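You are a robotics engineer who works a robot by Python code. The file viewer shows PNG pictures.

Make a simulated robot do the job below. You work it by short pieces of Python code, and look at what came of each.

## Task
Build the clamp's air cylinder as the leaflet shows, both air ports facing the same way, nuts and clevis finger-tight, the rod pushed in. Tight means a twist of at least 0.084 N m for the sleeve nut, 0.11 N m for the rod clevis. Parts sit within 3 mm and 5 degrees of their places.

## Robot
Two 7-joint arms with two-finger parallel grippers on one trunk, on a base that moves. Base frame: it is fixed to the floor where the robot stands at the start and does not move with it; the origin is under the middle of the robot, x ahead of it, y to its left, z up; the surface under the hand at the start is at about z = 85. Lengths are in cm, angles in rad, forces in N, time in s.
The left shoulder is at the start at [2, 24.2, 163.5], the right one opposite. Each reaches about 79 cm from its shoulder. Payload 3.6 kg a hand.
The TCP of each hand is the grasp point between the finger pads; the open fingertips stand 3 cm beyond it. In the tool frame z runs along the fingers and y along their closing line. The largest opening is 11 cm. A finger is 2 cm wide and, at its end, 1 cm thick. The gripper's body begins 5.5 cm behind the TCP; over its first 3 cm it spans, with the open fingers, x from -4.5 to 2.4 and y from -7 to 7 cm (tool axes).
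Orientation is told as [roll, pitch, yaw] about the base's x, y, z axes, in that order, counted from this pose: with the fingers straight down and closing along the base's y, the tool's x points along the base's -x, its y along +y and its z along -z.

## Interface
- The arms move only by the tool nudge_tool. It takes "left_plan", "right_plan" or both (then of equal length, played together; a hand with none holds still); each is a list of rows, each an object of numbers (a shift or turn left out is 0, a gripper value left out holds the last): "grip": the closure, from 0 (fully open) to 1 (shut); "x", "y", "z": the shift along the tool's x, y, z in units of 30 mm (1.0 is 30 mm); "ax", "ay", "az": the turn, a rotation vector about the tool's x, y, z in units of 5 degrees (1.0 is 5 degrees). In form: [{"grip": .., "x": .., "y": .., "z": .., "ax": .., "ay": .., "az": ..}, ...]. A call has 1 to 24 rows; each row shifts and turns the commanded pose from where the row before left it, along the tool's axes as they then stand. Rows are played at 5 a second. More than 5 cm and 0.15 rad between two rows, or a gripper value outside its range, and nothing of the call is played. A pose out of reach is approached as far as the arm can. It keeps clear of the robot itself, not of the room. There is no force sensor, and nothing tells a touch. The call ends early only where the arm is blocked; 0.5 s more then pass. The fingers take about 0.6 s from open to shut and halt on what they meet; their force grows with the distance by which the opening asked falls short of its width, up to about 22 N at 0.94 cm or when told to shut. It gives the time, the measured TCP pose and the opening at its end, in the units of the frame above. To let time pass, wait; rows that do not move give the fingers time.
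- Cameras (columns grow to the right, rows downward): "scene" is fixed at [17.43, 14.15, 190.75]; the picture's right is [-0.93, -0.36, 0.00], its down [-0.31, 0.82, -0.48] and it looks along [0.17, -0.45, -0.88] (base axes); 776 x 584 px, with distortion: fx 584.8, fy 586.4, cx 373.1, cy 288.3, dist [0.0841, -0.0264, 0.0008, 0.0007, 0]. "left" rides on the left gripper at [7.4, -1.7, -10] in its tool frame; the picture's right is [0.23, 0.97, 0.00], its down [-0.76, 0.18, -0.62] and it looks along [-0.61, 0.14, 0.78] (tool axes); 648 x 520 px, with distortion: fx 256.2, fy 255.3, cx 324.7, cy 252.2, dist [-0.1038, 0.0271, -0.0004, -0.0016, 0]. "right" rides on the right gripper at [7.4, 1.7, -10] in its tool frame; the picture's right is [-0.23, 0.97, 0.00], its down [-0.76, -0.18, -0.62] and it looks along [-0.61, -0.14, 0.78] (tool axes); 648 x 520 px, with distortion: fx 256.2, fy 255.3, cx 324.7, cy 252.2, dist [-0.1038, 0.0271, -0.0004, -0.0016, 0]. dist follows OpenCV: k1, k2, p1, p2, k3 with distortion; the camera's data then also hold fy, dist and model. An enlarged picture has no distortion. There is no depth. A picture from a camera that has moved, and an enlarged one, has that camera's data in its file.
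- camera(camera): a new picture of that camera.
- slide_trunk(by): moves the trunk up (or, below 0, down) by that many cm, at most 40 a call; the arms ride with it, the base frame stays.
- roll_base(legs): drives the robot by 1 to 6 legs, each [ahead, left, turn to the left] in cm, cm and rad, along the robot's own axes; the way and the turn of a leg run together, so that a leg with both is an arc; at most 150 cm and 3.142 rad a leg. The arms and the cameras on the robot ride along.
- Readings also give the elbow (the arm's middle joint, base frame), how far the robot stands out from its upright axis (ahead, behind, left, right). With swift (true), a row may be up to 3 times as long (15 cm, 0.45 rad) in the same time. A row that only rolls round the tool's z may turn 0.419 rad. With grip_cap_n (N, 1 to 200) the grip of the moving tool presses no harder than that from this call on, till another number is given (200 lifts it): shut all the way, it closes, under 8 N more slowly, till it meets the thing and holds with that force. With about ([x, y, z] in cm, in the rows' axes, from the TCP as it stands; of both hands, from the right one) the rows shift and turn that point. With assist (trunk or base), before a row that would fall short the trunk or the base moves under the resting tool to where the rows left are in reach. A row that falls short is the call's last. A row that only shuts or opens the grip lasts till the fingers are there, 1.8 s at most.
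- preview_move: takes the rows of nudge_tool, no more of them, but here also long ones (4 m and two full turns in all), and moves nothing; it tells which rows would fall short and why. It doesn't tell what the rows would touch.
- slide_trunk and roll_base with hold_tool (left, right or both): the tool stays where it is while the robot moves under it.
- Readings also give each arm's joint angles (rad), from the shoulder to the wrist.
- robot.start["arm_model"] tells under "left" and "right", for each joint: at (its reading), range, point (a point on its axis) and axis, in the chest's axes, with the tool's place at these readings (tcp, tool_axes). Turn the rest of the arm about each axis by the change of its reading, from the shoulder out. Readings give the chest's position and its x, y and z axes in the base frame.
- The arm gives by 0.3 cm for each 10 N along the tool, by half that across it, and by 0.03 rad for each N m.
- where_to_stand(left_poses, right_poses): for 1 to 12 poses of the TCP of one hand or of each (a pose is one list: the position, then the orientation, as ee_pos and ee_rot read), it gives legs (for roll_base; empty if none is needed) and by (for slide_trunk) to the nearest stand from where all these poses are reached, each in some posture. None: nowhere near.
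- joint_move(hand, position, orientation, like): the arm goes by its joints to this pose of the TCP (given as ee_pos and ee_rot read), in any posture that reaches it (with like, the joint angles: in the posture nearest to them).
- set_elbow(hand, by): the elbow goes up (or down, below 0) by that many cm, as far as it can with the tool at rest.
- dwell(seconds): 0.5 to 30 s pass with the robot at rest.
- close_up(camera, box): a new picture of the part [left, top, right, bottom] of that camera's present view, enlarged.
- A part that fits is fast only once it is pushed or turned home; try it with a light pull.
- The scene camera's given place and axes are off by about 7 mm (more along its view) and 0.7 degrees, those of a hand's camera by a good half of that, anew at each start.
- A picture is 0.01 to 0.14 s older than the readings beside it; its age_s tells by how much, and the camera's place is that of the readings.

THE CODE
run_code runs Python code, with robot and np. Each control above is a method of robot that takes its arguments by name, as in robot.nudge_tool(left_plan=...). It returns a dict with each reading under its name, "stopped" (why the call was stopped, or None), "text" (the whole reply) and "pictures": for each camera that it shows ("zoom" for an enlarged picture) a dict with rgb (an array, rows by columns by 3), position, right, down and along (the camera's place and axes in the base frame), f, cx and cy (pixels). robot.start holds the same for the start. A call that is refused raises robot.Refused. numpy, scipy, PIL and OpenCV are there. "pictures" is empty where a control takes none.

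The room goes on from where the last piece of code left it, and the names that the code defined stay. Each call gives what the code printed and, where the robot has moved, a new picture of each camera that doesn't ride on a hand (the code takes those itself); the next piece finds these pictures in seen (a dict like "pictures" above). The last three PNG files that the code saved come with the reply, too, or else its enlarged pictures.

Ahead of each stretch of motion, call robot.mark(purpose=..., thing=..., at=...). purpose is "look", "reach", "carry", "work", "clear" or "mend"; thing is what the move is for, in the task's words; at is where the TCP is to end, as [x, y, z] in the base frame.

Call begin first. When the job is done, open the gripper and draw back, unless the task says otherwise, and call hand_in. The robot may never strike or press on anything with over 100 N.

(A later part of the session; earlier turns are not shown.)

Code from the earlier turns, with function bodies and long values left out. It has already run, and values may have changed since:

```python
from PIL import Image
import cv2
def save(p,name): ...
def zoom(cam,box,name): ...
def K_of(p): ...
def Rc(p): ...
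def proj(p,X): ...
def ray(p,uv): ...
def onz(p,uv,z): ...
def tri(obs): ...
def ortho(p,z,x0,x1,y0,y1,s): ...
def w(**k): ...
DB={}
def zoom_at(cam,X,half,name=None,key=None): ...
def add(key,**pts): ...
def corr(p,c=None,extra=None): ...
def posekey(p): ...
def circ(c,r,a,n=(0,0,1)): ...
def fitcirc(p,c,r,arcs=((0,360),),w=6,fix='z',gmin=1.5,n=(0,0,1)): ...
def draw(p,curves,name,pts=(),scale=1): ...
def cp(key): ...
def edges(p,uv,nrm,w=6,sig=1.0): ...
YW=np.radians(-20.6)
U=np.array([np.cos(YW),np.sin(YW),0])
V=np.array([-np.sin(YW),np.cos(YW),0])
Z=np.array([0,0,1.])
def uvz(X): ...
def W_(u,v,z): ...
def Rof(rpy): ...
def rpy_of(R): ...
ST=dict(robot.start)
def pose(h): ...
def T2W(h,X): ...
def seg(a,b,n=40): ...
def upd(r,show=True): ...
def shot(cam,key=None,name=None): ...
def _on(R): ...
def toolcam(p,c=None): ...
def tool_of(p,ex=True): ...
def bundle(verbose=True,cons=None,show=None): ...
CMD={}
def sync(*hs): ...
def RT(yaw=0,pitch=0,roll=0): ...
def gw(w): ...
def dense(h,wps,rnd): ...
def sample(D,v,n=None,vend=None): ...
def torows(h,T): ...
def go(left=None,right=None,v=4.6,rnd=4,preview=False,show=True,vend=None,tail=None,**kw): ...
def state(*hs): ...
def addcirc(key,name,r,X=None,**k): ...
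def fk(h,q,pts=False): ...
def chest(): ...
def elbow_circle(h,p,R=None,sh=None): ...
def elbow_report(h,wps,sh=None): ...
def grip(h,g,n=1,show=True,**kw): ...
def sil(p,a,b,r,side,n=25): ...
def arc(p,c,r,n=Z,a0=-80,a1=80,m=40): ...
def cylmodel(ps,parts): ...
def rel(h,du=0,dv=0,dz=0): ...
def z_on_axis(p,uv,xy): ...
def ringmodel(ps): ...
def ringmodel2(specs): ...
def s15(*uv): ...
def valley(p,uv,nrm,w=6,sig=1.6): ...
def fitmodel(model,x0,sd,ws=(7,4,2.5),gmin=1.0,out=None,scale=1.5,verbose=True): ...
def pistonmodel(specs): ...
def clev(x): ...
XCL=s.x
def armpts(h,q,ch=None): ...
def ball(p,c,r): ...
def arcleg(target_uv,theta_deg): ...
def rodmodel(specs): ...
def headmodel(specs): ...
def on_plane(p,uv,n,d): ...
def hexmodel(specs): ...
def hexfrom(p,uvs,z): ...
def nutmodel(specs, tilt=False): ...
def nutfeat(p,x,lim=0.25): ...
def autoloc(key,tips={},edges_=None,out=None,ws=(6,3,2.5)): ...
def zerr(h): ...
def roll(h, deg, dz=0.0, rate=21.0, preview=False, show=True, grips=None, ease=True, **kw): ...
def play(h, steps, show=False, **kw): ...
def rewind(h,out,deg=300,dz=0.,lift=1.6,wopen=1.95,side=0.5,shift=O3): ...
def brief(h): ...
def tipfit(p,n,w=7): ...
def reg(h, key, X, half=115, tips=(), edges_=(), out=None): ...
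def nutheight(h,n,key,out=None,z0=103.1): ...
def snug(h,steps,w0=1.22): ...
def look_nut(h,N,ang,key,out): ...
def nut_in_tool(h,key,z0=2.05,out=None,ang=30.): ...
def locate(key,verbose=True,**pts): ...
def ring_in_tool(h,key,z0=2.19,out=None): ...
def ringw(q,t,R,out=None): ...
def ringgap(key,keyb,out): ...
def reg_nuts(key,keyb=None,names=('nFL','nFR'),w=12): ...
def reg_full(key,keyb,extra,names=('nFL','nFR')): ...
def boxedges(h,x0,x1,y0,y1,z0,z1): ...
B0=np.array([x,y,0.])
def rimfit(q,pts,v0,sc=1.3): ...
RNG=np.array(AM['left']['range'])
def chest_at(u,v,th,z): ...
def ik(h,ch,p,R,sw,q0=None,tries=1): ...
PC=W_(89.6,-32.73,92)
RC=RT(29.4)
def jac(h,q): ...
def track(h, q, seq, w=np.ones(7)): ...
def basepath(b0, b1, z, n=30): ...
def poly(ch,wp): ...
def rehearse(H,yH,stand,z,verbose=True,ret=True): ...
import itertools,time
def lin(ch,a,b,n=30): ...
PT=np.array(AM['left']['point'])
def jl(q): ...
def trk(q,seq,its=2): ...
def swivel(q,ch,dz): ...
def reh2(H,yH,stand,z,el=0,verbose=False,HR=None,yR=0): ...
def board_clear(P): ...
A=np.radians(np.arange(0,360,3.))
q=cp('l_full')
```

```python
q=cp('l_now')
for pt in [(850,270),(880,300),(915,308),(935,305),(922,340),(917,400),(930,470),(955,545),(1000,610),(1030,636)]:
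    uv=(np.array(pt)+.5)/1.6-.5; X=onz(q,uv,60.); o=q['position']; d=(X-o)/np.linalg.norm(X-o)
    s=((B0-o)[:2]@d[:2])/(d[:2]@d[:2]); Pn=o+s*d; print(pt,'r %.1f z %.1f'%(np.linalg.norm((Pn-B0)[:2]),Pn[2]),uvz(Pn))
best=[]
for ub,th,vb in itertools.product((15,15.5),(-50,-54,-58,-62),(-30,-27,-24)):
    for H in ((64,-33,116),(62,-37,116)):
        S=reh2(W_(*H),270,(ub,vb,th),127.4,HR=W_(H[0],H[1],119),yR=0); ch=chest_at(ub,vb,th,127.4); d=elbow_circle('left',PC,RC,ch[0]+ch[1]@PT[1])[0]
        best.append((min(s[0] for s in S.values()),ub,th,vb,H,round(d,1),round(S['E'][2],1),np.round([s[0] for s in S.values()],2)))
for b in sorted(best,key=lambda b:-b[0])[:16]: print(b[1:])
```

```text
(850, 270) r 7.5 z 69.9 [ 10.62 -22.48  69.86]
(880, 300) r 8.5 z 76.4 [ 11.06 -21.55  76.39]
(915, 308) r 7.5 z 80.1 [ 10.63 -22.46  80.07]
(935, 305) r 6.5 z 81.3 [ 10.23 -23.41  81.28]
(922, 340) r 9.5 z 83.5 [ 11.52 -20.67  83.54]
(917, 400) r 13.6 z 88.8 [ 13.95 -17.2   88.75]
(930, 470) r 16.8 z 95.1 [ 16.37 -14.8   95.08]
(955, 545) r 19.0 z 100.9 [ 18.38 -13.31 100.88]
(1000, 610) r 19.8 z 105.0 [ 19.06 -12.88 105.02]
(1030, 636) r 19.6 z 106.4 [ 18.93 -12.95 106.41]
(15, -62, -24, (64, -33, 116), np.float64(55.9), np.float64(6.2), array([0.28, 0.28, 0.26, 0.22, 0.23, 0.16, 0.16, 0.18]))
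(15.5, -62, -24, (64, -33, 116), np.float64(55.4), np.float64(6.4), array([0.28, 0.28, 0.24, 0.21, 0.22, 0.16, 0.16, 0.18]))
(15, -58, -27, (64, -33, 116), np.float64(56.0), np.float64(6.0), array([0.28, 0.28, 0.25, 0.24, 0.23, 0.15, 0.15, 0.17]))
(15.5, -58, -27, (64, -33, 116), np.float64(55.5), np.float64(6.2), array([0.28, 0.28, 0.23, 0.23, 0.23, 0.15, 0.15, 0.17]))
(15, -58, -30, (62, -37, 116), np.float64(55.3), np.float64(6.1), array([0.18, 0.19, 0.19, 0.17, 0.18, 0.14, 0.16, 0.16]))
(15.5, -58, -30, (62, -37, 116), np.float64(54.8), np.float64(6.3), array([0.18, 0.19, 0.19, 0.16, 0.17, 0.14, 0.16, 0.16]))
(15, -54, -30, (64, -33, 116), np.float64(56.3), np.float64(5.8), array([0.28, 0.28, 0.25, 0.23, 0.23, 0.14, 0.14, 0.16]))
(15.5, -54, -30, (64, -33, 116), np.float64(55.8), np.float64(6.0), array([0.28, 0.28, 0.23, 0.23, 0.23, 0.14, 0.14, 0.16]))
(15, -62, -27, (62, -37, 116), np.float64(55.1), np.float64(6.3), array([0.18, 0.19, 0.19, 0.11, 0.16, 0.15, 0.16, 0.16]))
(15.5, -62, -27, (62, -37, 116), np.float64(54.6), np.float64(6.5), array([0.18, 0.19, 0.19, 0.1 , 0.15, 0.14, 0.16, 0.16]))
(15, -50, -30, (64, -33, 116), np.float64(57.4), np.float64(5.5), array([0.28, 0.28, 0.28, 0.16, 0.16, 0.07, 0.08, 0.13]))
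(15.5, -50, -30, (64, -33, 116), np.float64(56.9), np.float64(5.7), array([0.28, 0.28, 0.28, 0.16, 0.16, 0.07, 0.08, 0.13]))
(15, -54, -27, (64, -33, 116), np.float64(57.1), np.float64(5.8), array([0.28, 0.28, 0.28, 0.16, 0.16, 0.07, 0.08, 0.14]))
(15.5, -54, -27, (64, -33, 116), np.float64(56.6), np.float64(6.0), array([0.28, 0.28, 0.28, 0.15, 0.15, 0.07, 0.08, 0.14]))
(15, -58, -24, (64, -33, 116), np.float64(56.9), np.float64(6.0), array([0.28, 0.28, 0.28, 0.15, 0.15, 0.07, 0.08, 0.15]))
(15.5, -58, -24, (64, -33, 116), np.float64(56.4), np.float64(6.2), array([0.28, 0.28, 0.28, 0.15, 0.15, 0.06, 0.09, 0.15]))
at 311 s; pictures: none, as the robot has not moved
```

```python
play('left',[(Z*0.3,0,None),(Z*0.33,0,None),(Z*0.25,0,None)]); brief('left')
p=zoom_at('left',W_(52.42,-22.7,102.5),125,None,'l_g8'); p=zoom_at('left',W_(52.42,-22.7,102.3),62,None,'l_g8b')
reg_nuts('l_g8'); x=ringgap('l_g8','l_g8b','a.png'); print(uvz(CMD['left'][0]))
```

```text
tcp [ 52.47 -22.73 104.36] err [ 0.25  0.08 -0.18] yawerr -0.46 w 2.78 j7 -1.21 t 311.6
l_g8 extra [ 0.     -0.0001 -0.0001 -0.024  -0.0458  0.0219] res [[-0.2, 0.2], [0.3, -0.1]]
nFL [ 54.44 -20.66 102.84] 0.15478965234164593 102
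nFR [ 54.44 -24.76 102.84] 0.27750861950496364 93
fit ['25/25:-0.0']
tcp [ 52.43 -22.71 104.36] ring bottom [ 52.43  -22.677 101.378   0.      0.   ] gap 0.138
[ 52.22 -22.81 104.54]
at 312 s; pictures: scene, a.png
```

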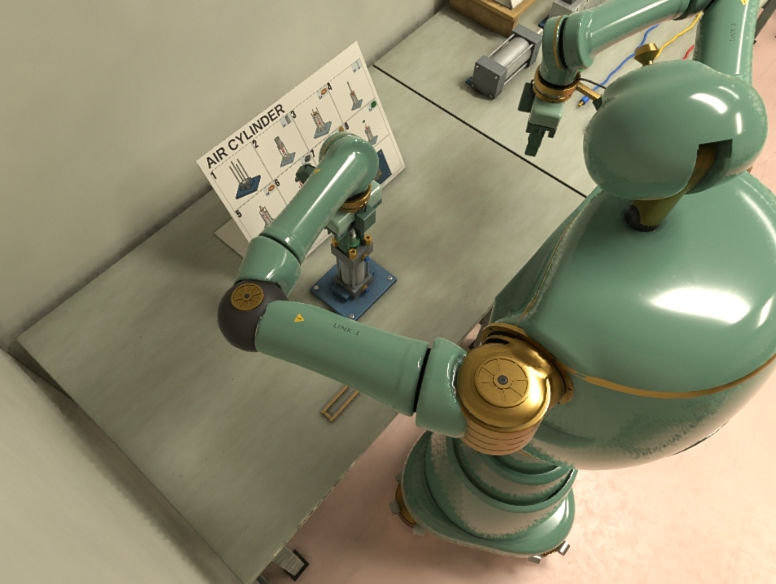

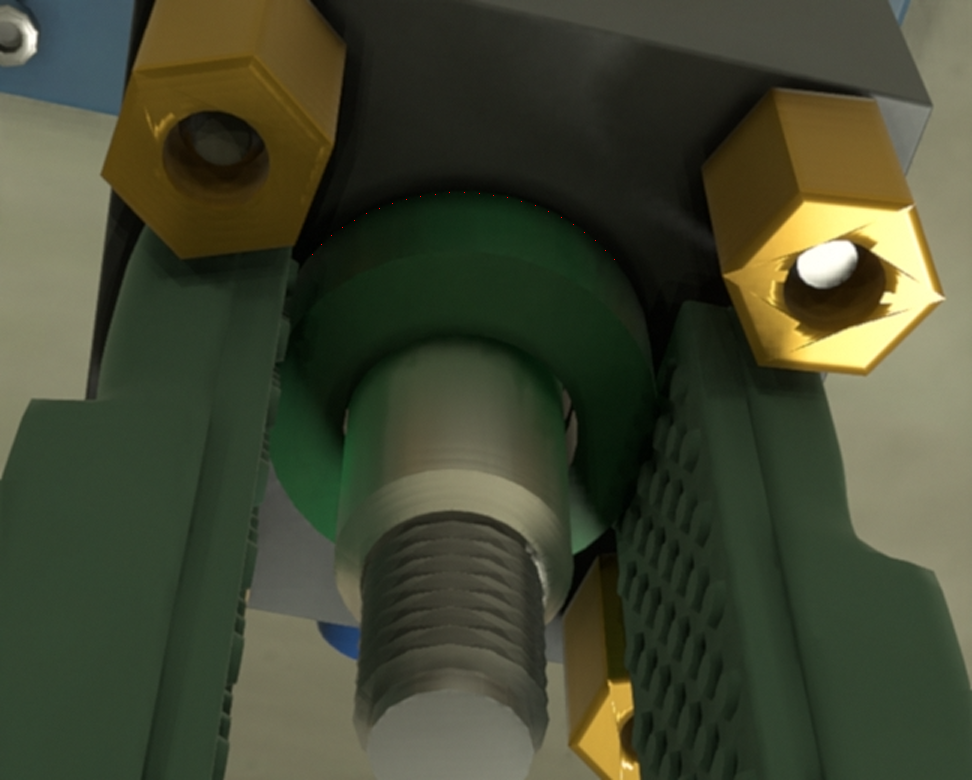

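```python
robot.mark(purpose='clear',thing='green ring',at=list(map(float,rel('left',0,0,6))))
grip('left',gw(3.8),show=False)
H=W_(64,-33,116)
Lw=[(rel('left',0,0,2.6),RT(180),None),(rel('left',0.1,-0.1,6),RT(196),None),(H,RT(275),gw(4.2))]
go(left=Lw,preview=True)
robot.mark(purpose='reach',thing='rod clevis',at=list(map(float,PC)))
go(left=Lw,rnd=1.5)
p=zoom_at('scene',W_(52.42,-22.7,100),50,'a.png','s_ring')
p=shot('left','l_H','b.png')
print(arcleg((14.7,-26),-60))
```

```text
15 rows; every row is in reach
left uvz [ 64.2  -33.02 115.91] rpy [  0.1  -0.2 -85.3] err [ 0.2  -0.02 -0.09] [-0.18 -0.01 -0.34] w 4.15 elbow [ 43.77 -12.37 134.19] q [ 1.9  -0.12 -1.81  0.79  2.55 -1.89  0.  ]
t 315.5 chest [ 11.7  -29.78 127.34]
[3.273189325981124, 6.5220161930403595, -1.0357353771074296]
at 316 s; pictures: scene, a.png, b.png
```

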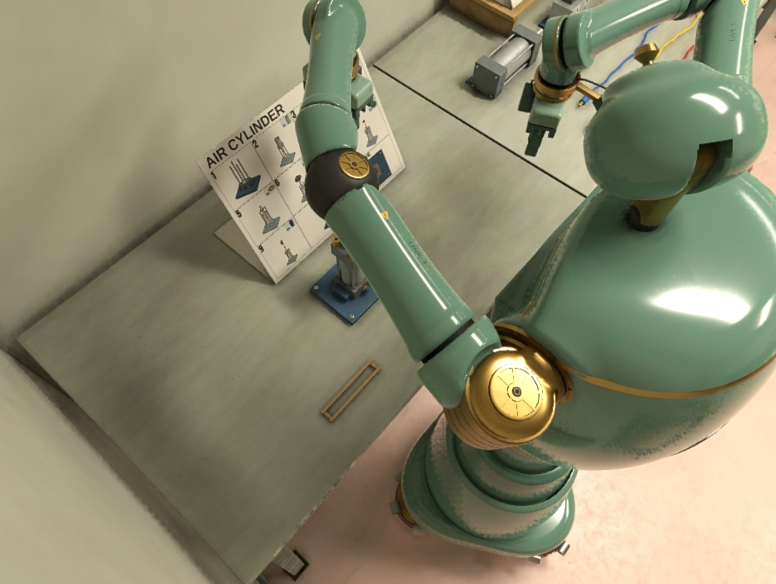

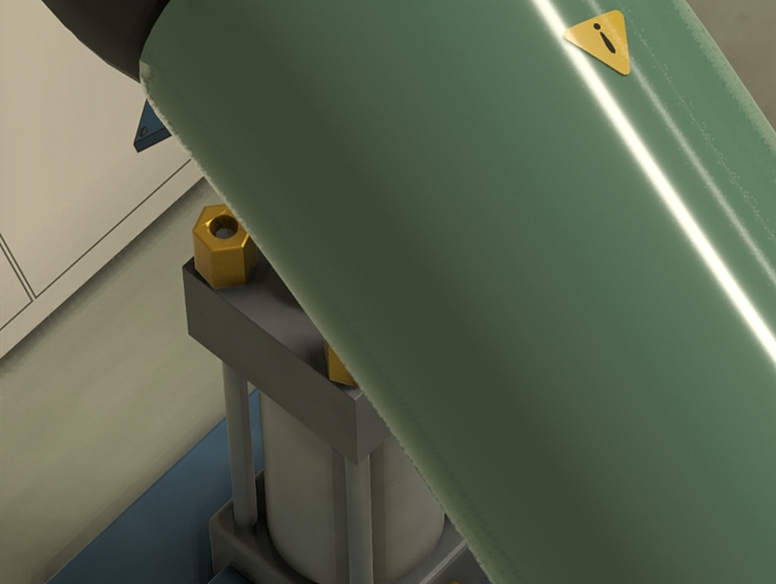

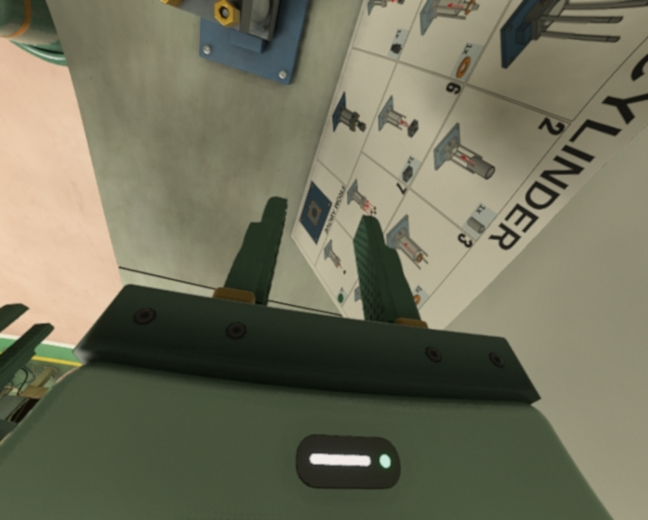

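```python
r=robot.roll_base(legs=[arcleg((14.7,-26),-60)],hold_tool='left'); upd(r); print(r['text'][:200])
x,y,hh=ST['robot x, y, heading']; print('base',uvz([x,y,0]),np.degrees(hh-YW))
sync()
p=shot('left','l_H2','b.png')
```

```text
left uvz [ 64.18 -32.99 115.93] rpy(deg, table) [ -0.34   0.23 -85.28] w 4.15 elbow [ 66.68  -4.86 127.94] q [ 2.45  1.57 -2.08  2.25  2.57 -2.24  1.06]
right uvz [  7.08 -64.15 113.11] rpy(deg, table) [ -0.11   0.17 -34.52] w 2.41 elbow [-21.48 -67.63 132.5 ] q [ 2.1   1.2  -1.85  2.49  2.38 -1.86  1.41]
t 324.7 base [4.5, -29.69, -1.397] chest [ 15.99 -28.49 127.35]
t: 324.7
left_ee_pos: [48.47, -53.46, 115.93]
left_ee_rot: [-0.006, 0.004, -1.848]
left_gripper_width: 4.15
left_joint angles: [2.45, 1.566, -2.082, 2.251, 2.567, -2.244, 1.065]
left_elbow: [60.71, -2
base [ 14.66 -26.21   0.  ] -59.442203979776004
at 325 s; pictures: scene, b.png
```

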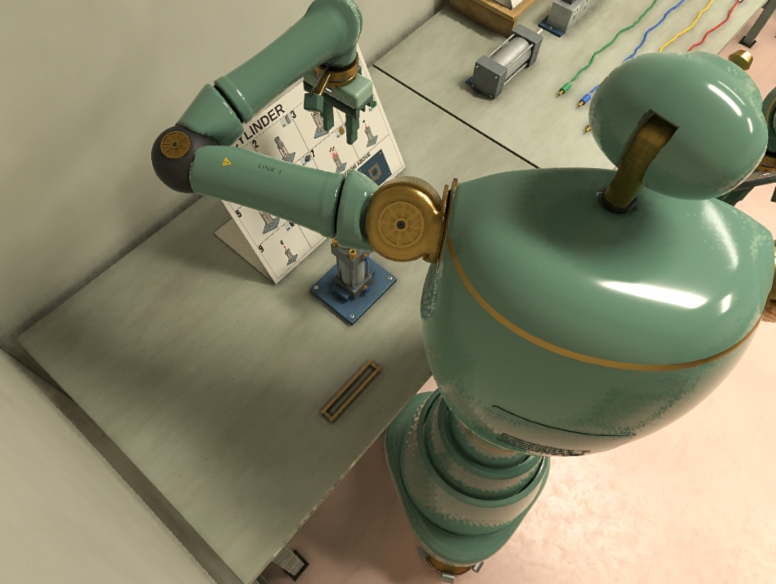

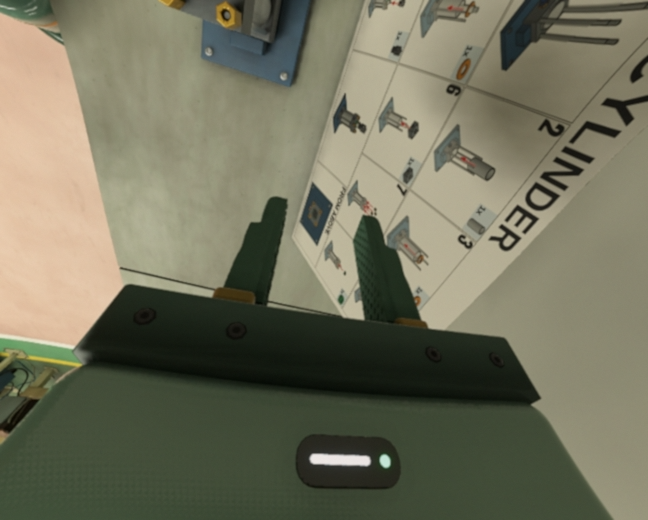

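```python
p=dict(robot.close_up(camera='scene',box=[0,290,130,388])['pictures']['zoom']); p['cam']='scene'; DB['s_corner']=p
q=cp('s_corner'); 
draw(q,[np.linspace(W_(uu,34,70),W_(uu,34,110),60) for uu in (93.1,96.1,99.1)],'a.png',scale=1.3)
q=cp('l_now'); im=q['rgb']
draw(q,[np.linspace(W_(uu,34,70),W_(uu,34,110),30) for uu in (93.1,96.1,99.1)]+[np.linspace(W_(-40,34,0),W_(30,34,0),40)],'b.png',scale=2)
b=Image.open('b.png').crop((0,480,360,780)).resize((1080,900),Image.BICUBIC); b.save('b.png')
print([k for k,p in DB.items() if p['f']<300])
```

```text
['R0', 'L0', 'L1', 'R1', 'L2', 'R2', 'L3', 'L6', 'R6', 'L18', 'L19', 'R19', 'L20', 'L27', 'l_now', 'r_now', 'l_full', 'r_full', 'l_H', 'l_H2']
at 325 s; pictures: a.png, b.png
```

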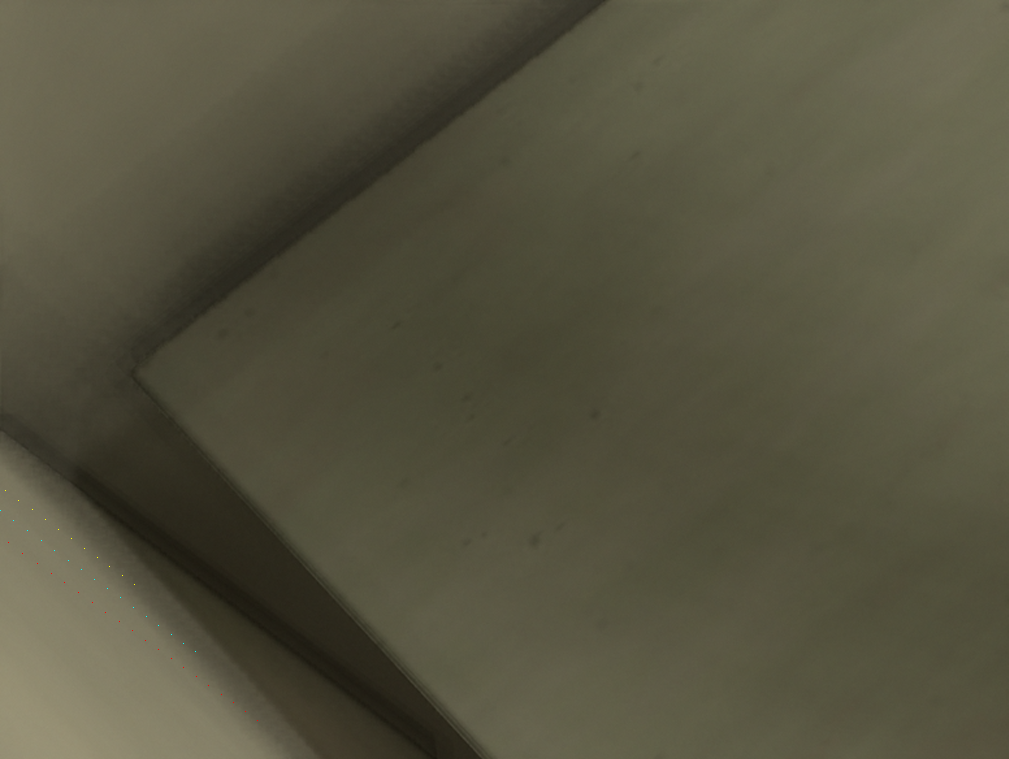

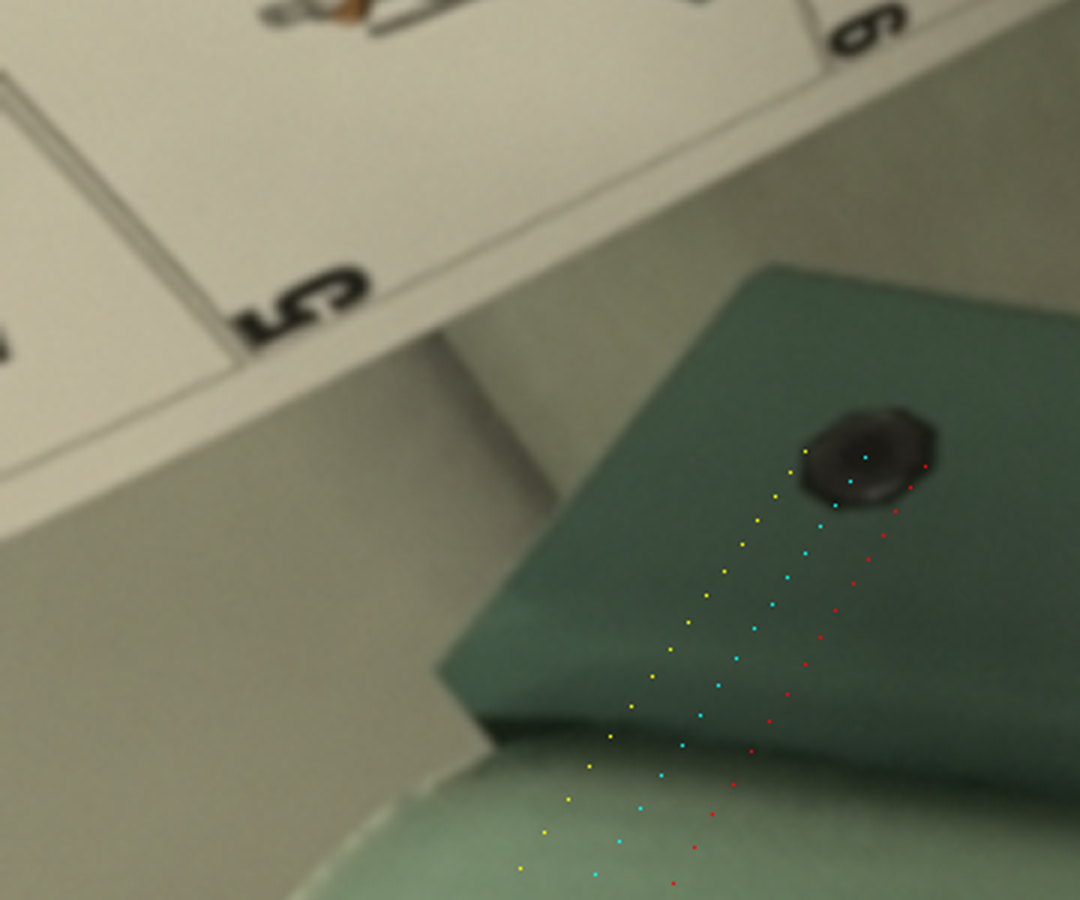

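```python
q=cp('s_corner'); pts=[((0+.5)/1.3-.5,(428+.5)/1.3-.5),((430+.5)/1.3-.5,(752+.5)/1.3-.5),((200+.5)/1.3-.5,(578+.5)/1.3-.5)]
def on_u(q,uv,u0):
    o=q['position']; X=onz(q,uv,0.); s=(u0-o@U)/((X-o)@U); return o+s*(X-o)
VC={}
for uu in (93.1,96.1,99.1):
    print(uu,[uvz(on_u(q,pt,uu)) for pt in pts]); VC[uu]=np.mean([on_u(q,pt,uu)@V for pt in pts])
ims=[]
for k in ['L0','L1','L2','L3','L6','L18','L19','L20','L27','R0','R1','R19']:
    qq=cp(k); draw(qq,[np.linspace(W_(uu,VC[uu],85),W_(uu,VC[uu],120),12) for uu in VC],'t.png',scale=1); ims.append(cv2.resize(np.array(Image.open('t.png')),(432,346),interpolation=cv2.INTER_AREA)); print(k,uvz(qq['position']),np.round(proj(qq,W_(96.1,32.3,90))[0]))
Image.fromarray(np.vstack([np.hstack(ims[i:i+3]) for i in range(0,12,3)])).save('a.png')
```

```text
93.1 [array([93.1 , 32.  , 86.61]), array([93.1 , 32.02, 63.2 ]), array([93.1 , 31.99, 76.71])]
96.1 [array([96.1 , 32.43, 82.78]), array([96.1 , 32.45, 58.51]), array([96.1 , 32.42, 72.51])]
99.1 [array([99.1 , 32.86, 78.94]), array([99.1 , 32.88, 53.82]), array([99.1 , 32.85, 68.31])]
L0 [ 21.22   2.12 124.55] [270. 383.]
L1 [ 29.56 -25.44 124.64] [456. 378.]
L2 [ 48.3   15.31 121.97] [350. 340.]
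L3 [ 57.57  20.46 111.7 ] [341. 359.]
L6 [ 44.9  -24.5  123.08] [485. 357.]
L18 [ 58.43  -1.73 115.78] [449. 349.]
L19 [ 74.88   3.18 108.86] [725. 197.]
L20 [ 74.55   1.04 106.82] [631. 288.]
L27 [ 52.54   6.15 104.98] [-154.  327.]
R0 [ 38.91 -23.27 134.91] [481. 324.]
R1 [ 37.28 -55.39 135.04] [725. 256.]
R19 [ 24.58 -61.67 122.1 ] [22898921. -8797863.]
at 325 s; pictures: t.png, a.png
```

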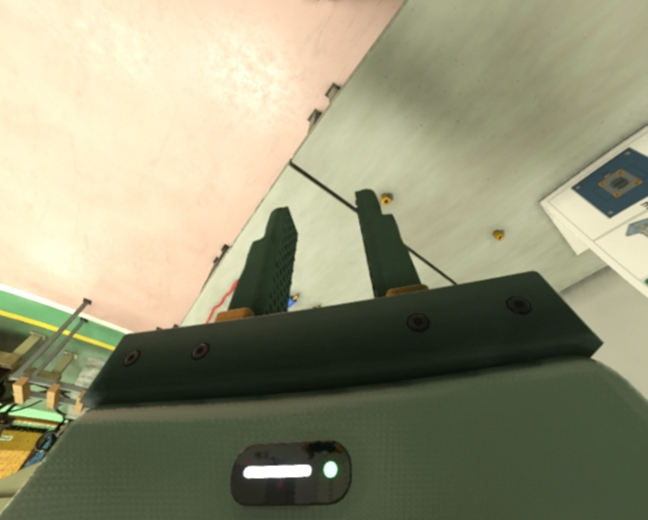

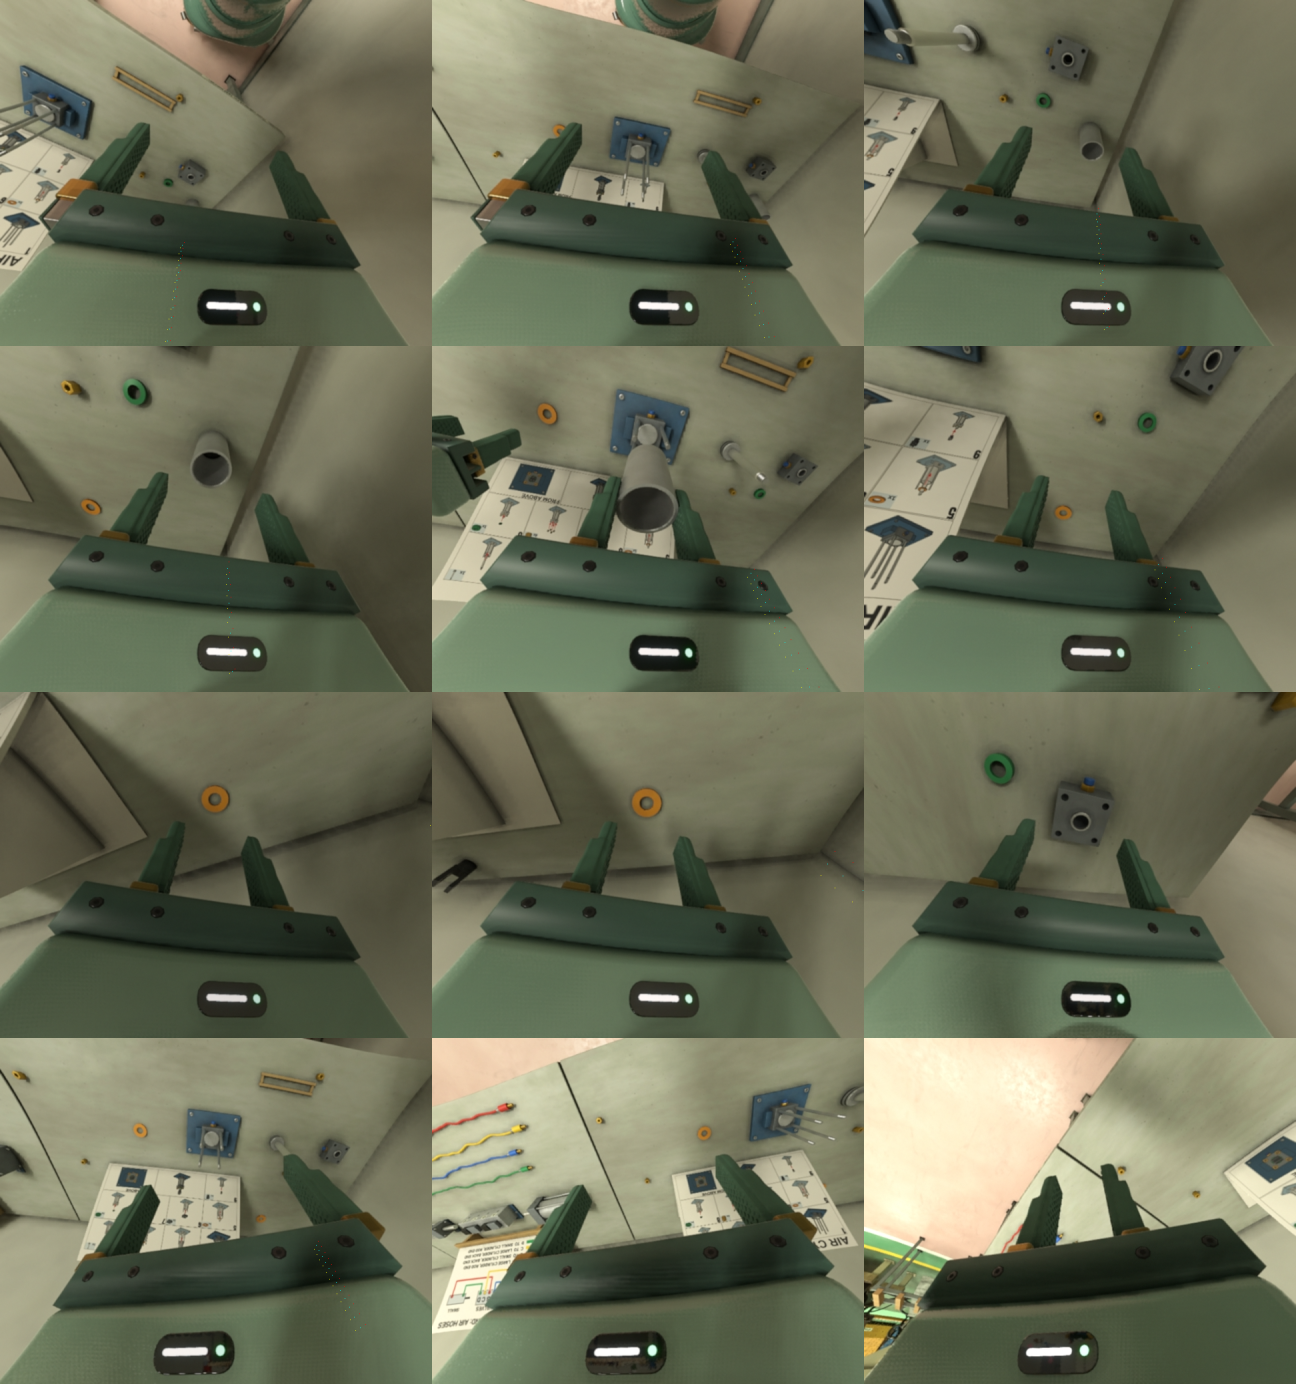

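```python
qq=dict(cp('L20')); im=qq['rgb'].astype(float); crop=(560,200,648,320)
sub=im[crop[1]:crop[3],crop[0]:crop[2]]; lo,hi=np.percentile(sub,1),np.percentile(sub,99); sub=np.clip((sub-lo)/(hi-lo)*255,0,255).astype(np.uint8)
S_=8; big=cv2.resize(sub,None,fx=S_,fy=S_,interpolation=cv2.INTER_CUBIC).copy()
for uu,col in zip(VC,[(255,0,0),(0,255,255),(255,255,0)]):
    for uv in proj(qq,np.linspace(W_(uu,VC[uu],78),W_(uu,VC[uu],100),14)):
        cv2.circle(big,(int((uv[0]+.5-crop[0])*S_),int((uv[1]+.5-crop[1])*S_)),1,col,-1)
Image.fromarray(big).save('a.png')
```

```text
at 325 s; pictures: a.png
```

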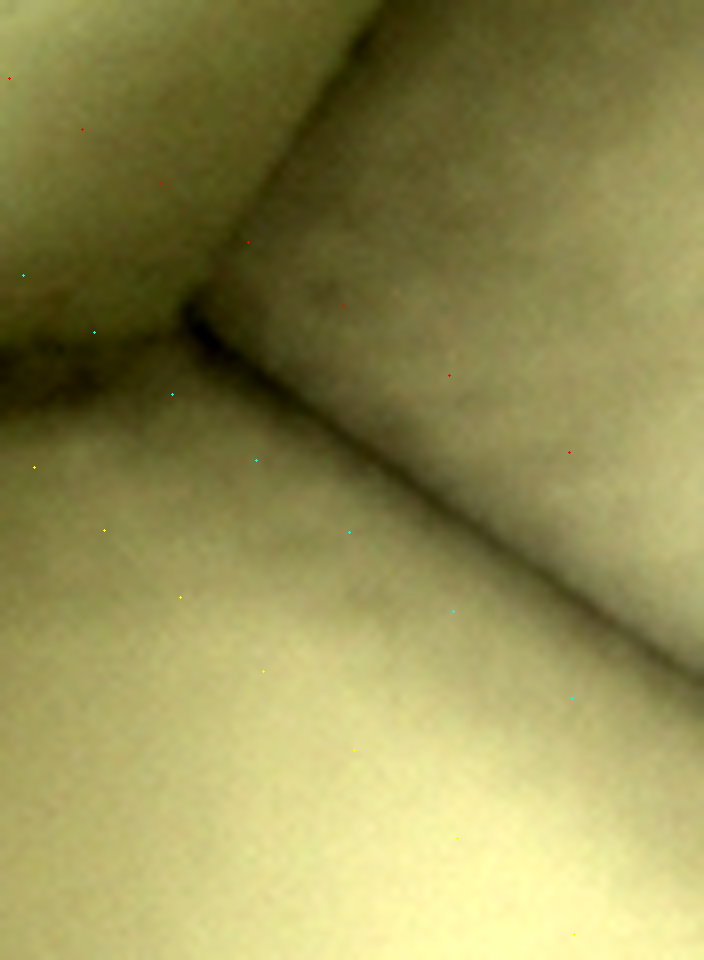

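```python
qs=cp('s_corner'); ql=cp('L20')
S2=lambda x,y:((x+.5)/1.3-.5,(y+.5)/1.3-.5); L2_=lambda x,y:(560+x/8-.5,200+y/8-.5)
print('table corner scene',uvz(onz(qs,S2(133,375),85.05)),'back edge',uvz(onz(qs,S2(608,0),85.05)),uvz(onz(qs,S2(400,160),85.05)),'left edge',uvz(onz(qs,S2(487,758),85.05)))
print('L20 back edge',uvz(onz(ql,L2_(20,345),85.05)),uvz(onz(ql,L2_(150,332),85.05)),'left edge',uvz(onz(ql,L2_(380,10),85.05)),uvz(onz(ql,L2_(260,200),85.05)))
qw=cp('L20_wall'); print('L20 wall pic',[uvz(onz(qw,S2(*p_),85.05)) for p_ in ((10,402),(300,380),(700,347),(835,338))])
qc=cp('L20_clevis'); print('L20 clevis pic',[uvz(onz(qc,S2(*p_),85.05)) for p_ in ((120,454),(400,435),(835,401))])
sub=DB['s_corner']['rgb'].astype(float)[300:584,0:380]; lo,hi=np.percentile(sub,1),np.percentile(sub,75); sub=np.clip((sub-lo)/(hi-lo)*255,0,255).astype(np.uint8)
Image.fromarray(cv2.resize(sub,None,fx=2.5,fy=2.5,interpolation=cv2.INTER_CUBIC)).save('a.png')
def az(q,uv):
    X=onz(q,uv,80.); d=X-q['position']; return q['position']@U,q['position']@V,(d@V)/(d@U)
for nm,q_,P in (('L20',ql,[L2_(300,402),L2_(500,540),L2_(690,680)]),('scene',qs,[S2(0,428),S2(200,578),S2(430,752)])):
    print(nm,[np.round(az(q_,p_),4) for p_ in P])
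p=dict(robot.close_up(camera='scene',box=[100,440,292,584])['pictures']['zoom']); p['cam']='scene'; DB['s_skirt']=p; save(p,'b.png')
```

```text
table corner scene [93.12 29.17 85.05] back edge [93.29 14.9  85.05] [93.32 21.24 85.05] left edge [77.97 29.19 85.05]
L20 back edge [93.11 26.82 85.05] [93.06 28.79 85.05] left edge [87.94 29.11 85.05] [90.84 29.19 85.05]
L20 wall pic [array([ 93.38, -19.45,  85.05]), array([93.38, -5.43, 85.05]), array([93.22, 12.69, 85.05]), array([93.29, 18.54, 85.05])]
L20 clevis pic [array([ 93.36, -42.19,  85.05]), array([ 93.41, -36.73,  85.05]), array([ 93.39, -28.36,  85.05])]
L20 [array([74.5497,  1.0427,  1.5399]), array([74.5497,  1.0427,  1.5444]), array([74.5497,  1.0427,  1.535 ])]
scene [array([10.8795, 20.1976,  0.1435]), array([10.8795, 20.1976,  0.1434]), array([10.8795, 20.1976,  0.1438])]
at 325 s; pictures: a.png, b.png
```

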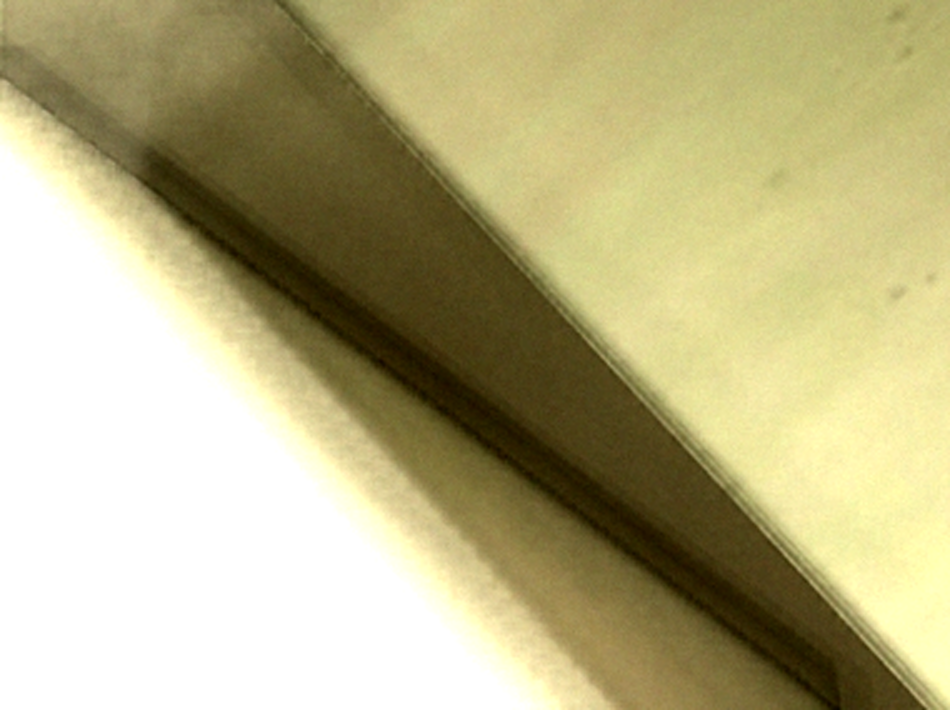

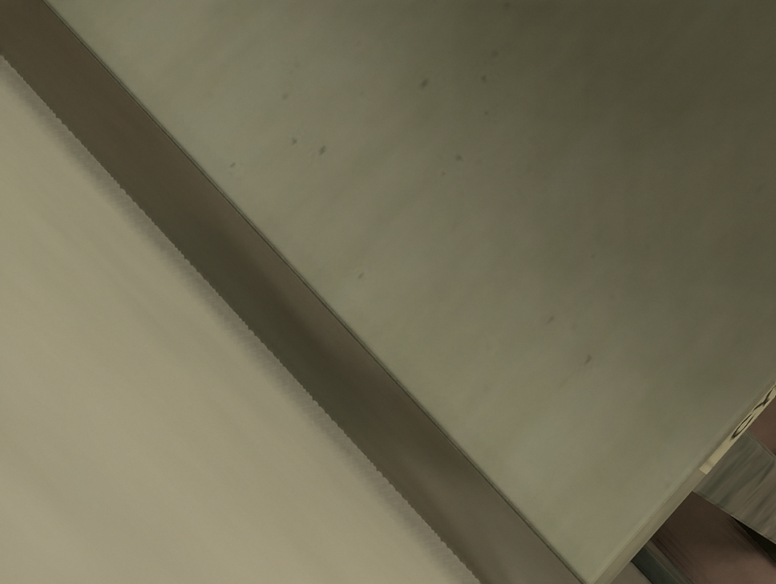

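```python
def sim(wps,q=None,start=None,n=10,label=''):
    ch=chest(); q=np.array(ST['left_joint angles']) if q is None else q
    P,t,R=armpts('left',q,ch); off=(pose('left')[0]-armpts('left',ST['left_joint angles'],ch)[1]); prev=(t,R)
    for w in wps:
        cur=(np.array(w[0])-off,w[1]); Q,PP=trk(q,lin(ch,prev,cur,n)); q=Q[-1]; prev=cur; PP=PP+off; mg=np.minimum(Q-RNG[:,0],RNG[:,1]-Q)
        print(uvz(w[0]),'q',np.round(q,2),'margin %.2f(j%d)'%(mg.min(),mg.min(0).argmin()+1),'clear %.1f slope %.0f'%board_clear(PP[-1]),'elbow',uvz(PP[-1][3]))
    return q
HV=W_(88.0,-32.8,116.5)
Lw=[(W_(76,-33,118),RT(335),None),(HV,RT(29.4),None)]
sim(Lw+[(W_(89.2,-32.75,108),RC),(W_(89.2,-32.75,100),RC),(W_(89.6,-32.73,95),RC),(PC,RC)])
go(left=Lw,preview=True)
```

```text
[ 76. -33. 118.] q [ 2.45  1.49 -2.1   1.8   2.52 -2.29  1.74] margin 0.26(j4) clear 21.6 slope -48 elbow [ 66.93  -6.46 129.7 ]
[ 88.  -32.8 116.5] q [ 2.31  1.28 -2.19  1.2   2.4  -2.03  2.1 ] margin 0.34(j5) clear 22.1 slope -8 elbow [ 68.17 -11.84 132.66]
[ 89.2  -32.75 108.  ] q [ 2.1   1.28 -2.21  1.17  2.29 -1.72  1.91] margin 0.36(j3) clear 16.8 slope 12 elbow [ 68.65 -12.63 130.39]
[ 89.2  -32.75 100.  ] q [ 1.89  1.25 -2.23  1.12  2.25 -1.44  1.77] margin 0.34(j3) clear 11.0 slope 29 elbow [ 69.03 -14.15 128.27]
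[ 89.6  -32.73  95.  ] q [ 1.72  1.18 -2.23  1.02  2.29 -1.29  1.66] margin 0.34(j3) clear 7.8 slope 36 elbow [ 69.24 -16.27 126.37]
[ 89.6  -32.73  92.  ] q [ 1.62  1.13 -2.21  0.95  2.33 -1.21  1.59] margin 0.34(j3) clear 5.8 slope 39 elbow [ 69.21 -17.56 124.89]
17 rows; every row is in reach
at 325 s; pictures: scene
```

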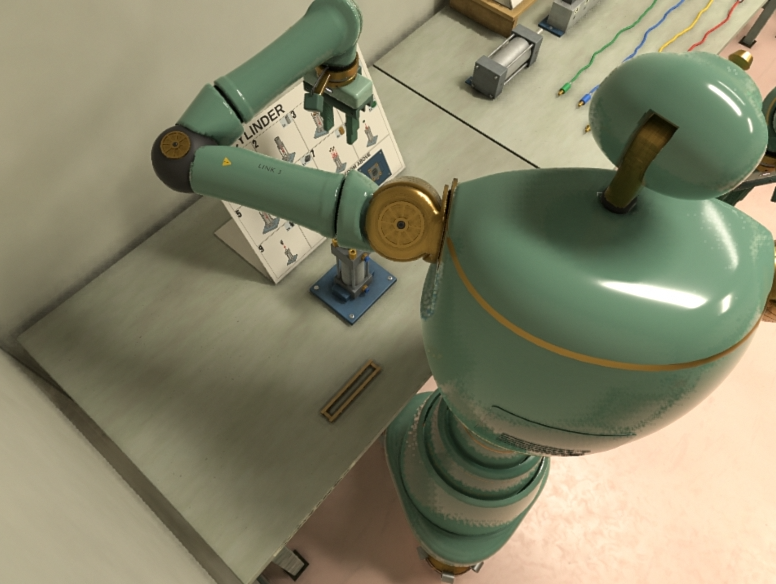

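```python
Lw=[(W_(76,-33,118.3),RT(340),None),(W_(86.5,-32.8,117.3),RT(22),None),(W_(88.0,-32.8,112),RT(29.4),None)]
go(left=Lw,rnd=3,vend=3)
p=shot('left','l_c0'); q=cp('l_c0')
def clevedges(x):
    c=W_(x[0],x[1],85.05); a=np.radians(x[2]); e1=np.cos(a)*U+np.sin(a)*V; e2=np.cross(Z,e1); w,d,t,H_,h1,h2=x[3:9]; P=lambda i,j,z:c+i*e1+j*e2+z*Z; o=[]
    for s in(-1,1):
        C_=[P(s*w,d,H_),P(s*w,-d,H_),P(s*(w-t),-d,H_),P(s*(w-t),d,H_)]
        o+=[np.linspace(C_[i]*.9+C_[(i+1)%4]*.1,C_[i]*.1+C_[(i+1)%4]*.9,14 if i%2==0 else 5) for i in range(4)]
    return o
draw(q,[np.linspace(W_(93.35,-80,85.05),W_(93.1,29.15,85.05),80),np.linspace(W_(79.2,-54.3,112),W_(79.2,-12.3,112),60),np.linspace(W_(94.82,32.25,80),W_(94.82,32.25,125),30)]+clevedges(XCL),'a.png',scale=1.6)
p=zoom_at('left',W_(89.6,-32.7,88),54,None,'l_c0z'); draw(cp('l_c0z'),clevedges(XCL),'b.png',scale=1.4)
```

```text
left uvz [ 88.12 -32.68 112.08] rpy [-0.1 -0.2 29.3] err [0.12 0.12 0.08] [-0.09 -0.19 -0.09] w 4.15 elbow [ 68.32 -11.4  131.  ] q [ 2.11  1.32 -2.06  1.24  2.3  -1.9   2.05]
t 328.6 chest [ 16.04 -28.36 127.7 ]
at 329 s; pictures: scene, a.png, b.png
```

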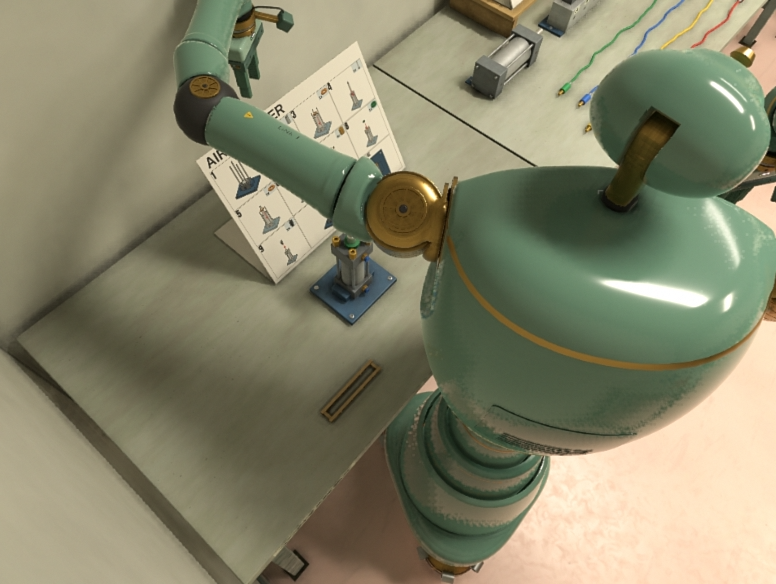

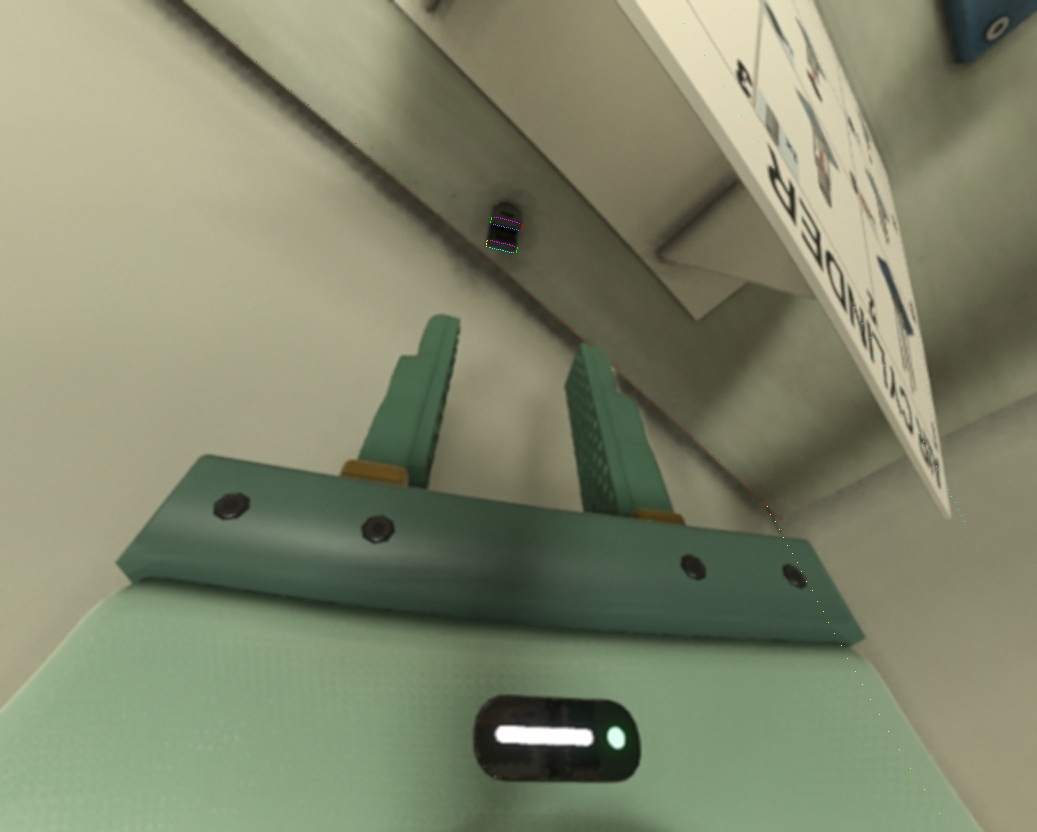

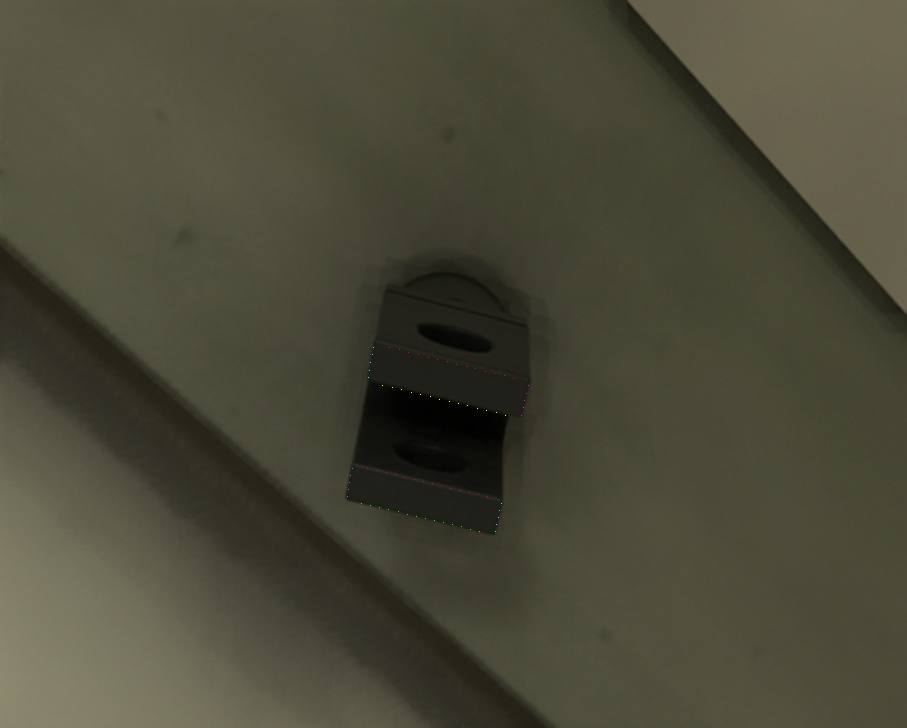

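```python
pl=zoom_at('left',W_(80,-30,113),75,None,'l_edge'); s15_=lambda p,n:Image.fromarray(cv2.resize(p['rgb'],None,fx=1.4,fy=1.4,interpolation=cv2.INTER_CUBIC)).save(n)
s15_(pl,'a.png')
ps=dict(robot.close_up(camera='scene',box=[170,120,300,218])['pictures']['zoom']); ps['cam']='scene'; DB['s_edge']=ps; s15_(ps,'b.png')
pl2=zoom_at('left',W_(80,-13,112),54,None,'l_edge2'); s15_(pl2,'c.png')
q=cp('l_c0'); qs=cp('s_now')
def uzline(q,uv):
    o=q['position']; X=onz(q,uv,100.); d=X-o; return o@U,o[2],(d@U)/d[2]
for pt in [(620,0),(740,185),(812,298),(905,447),(946,515)]:
    print('hand',np.round(uzline(q,((pt[0]+.5)/1.6-.5,(pt[1]+.5)/1.6-.5)),4))
for pt in [(197,161),(358,41.5)]: print('scene',np.round(uzline(qs,pt),4))
```

```text
hand [ 82.1949 122.0376   0.2367]
hand [ 82.1949 122.0376   0.2225]
hand [ 82.1949 122.0376   0.2212]
hand [ 82.1949 122.0376   0.2374]
hand [ 82.1949 122.0376   0.2479]
scene [ 10.8795 191.7259  -0.855 ]
scene [ 10.8795 191.7259  -0.8521]
at 329 s; pictures: a.png, b.png, c.png
```

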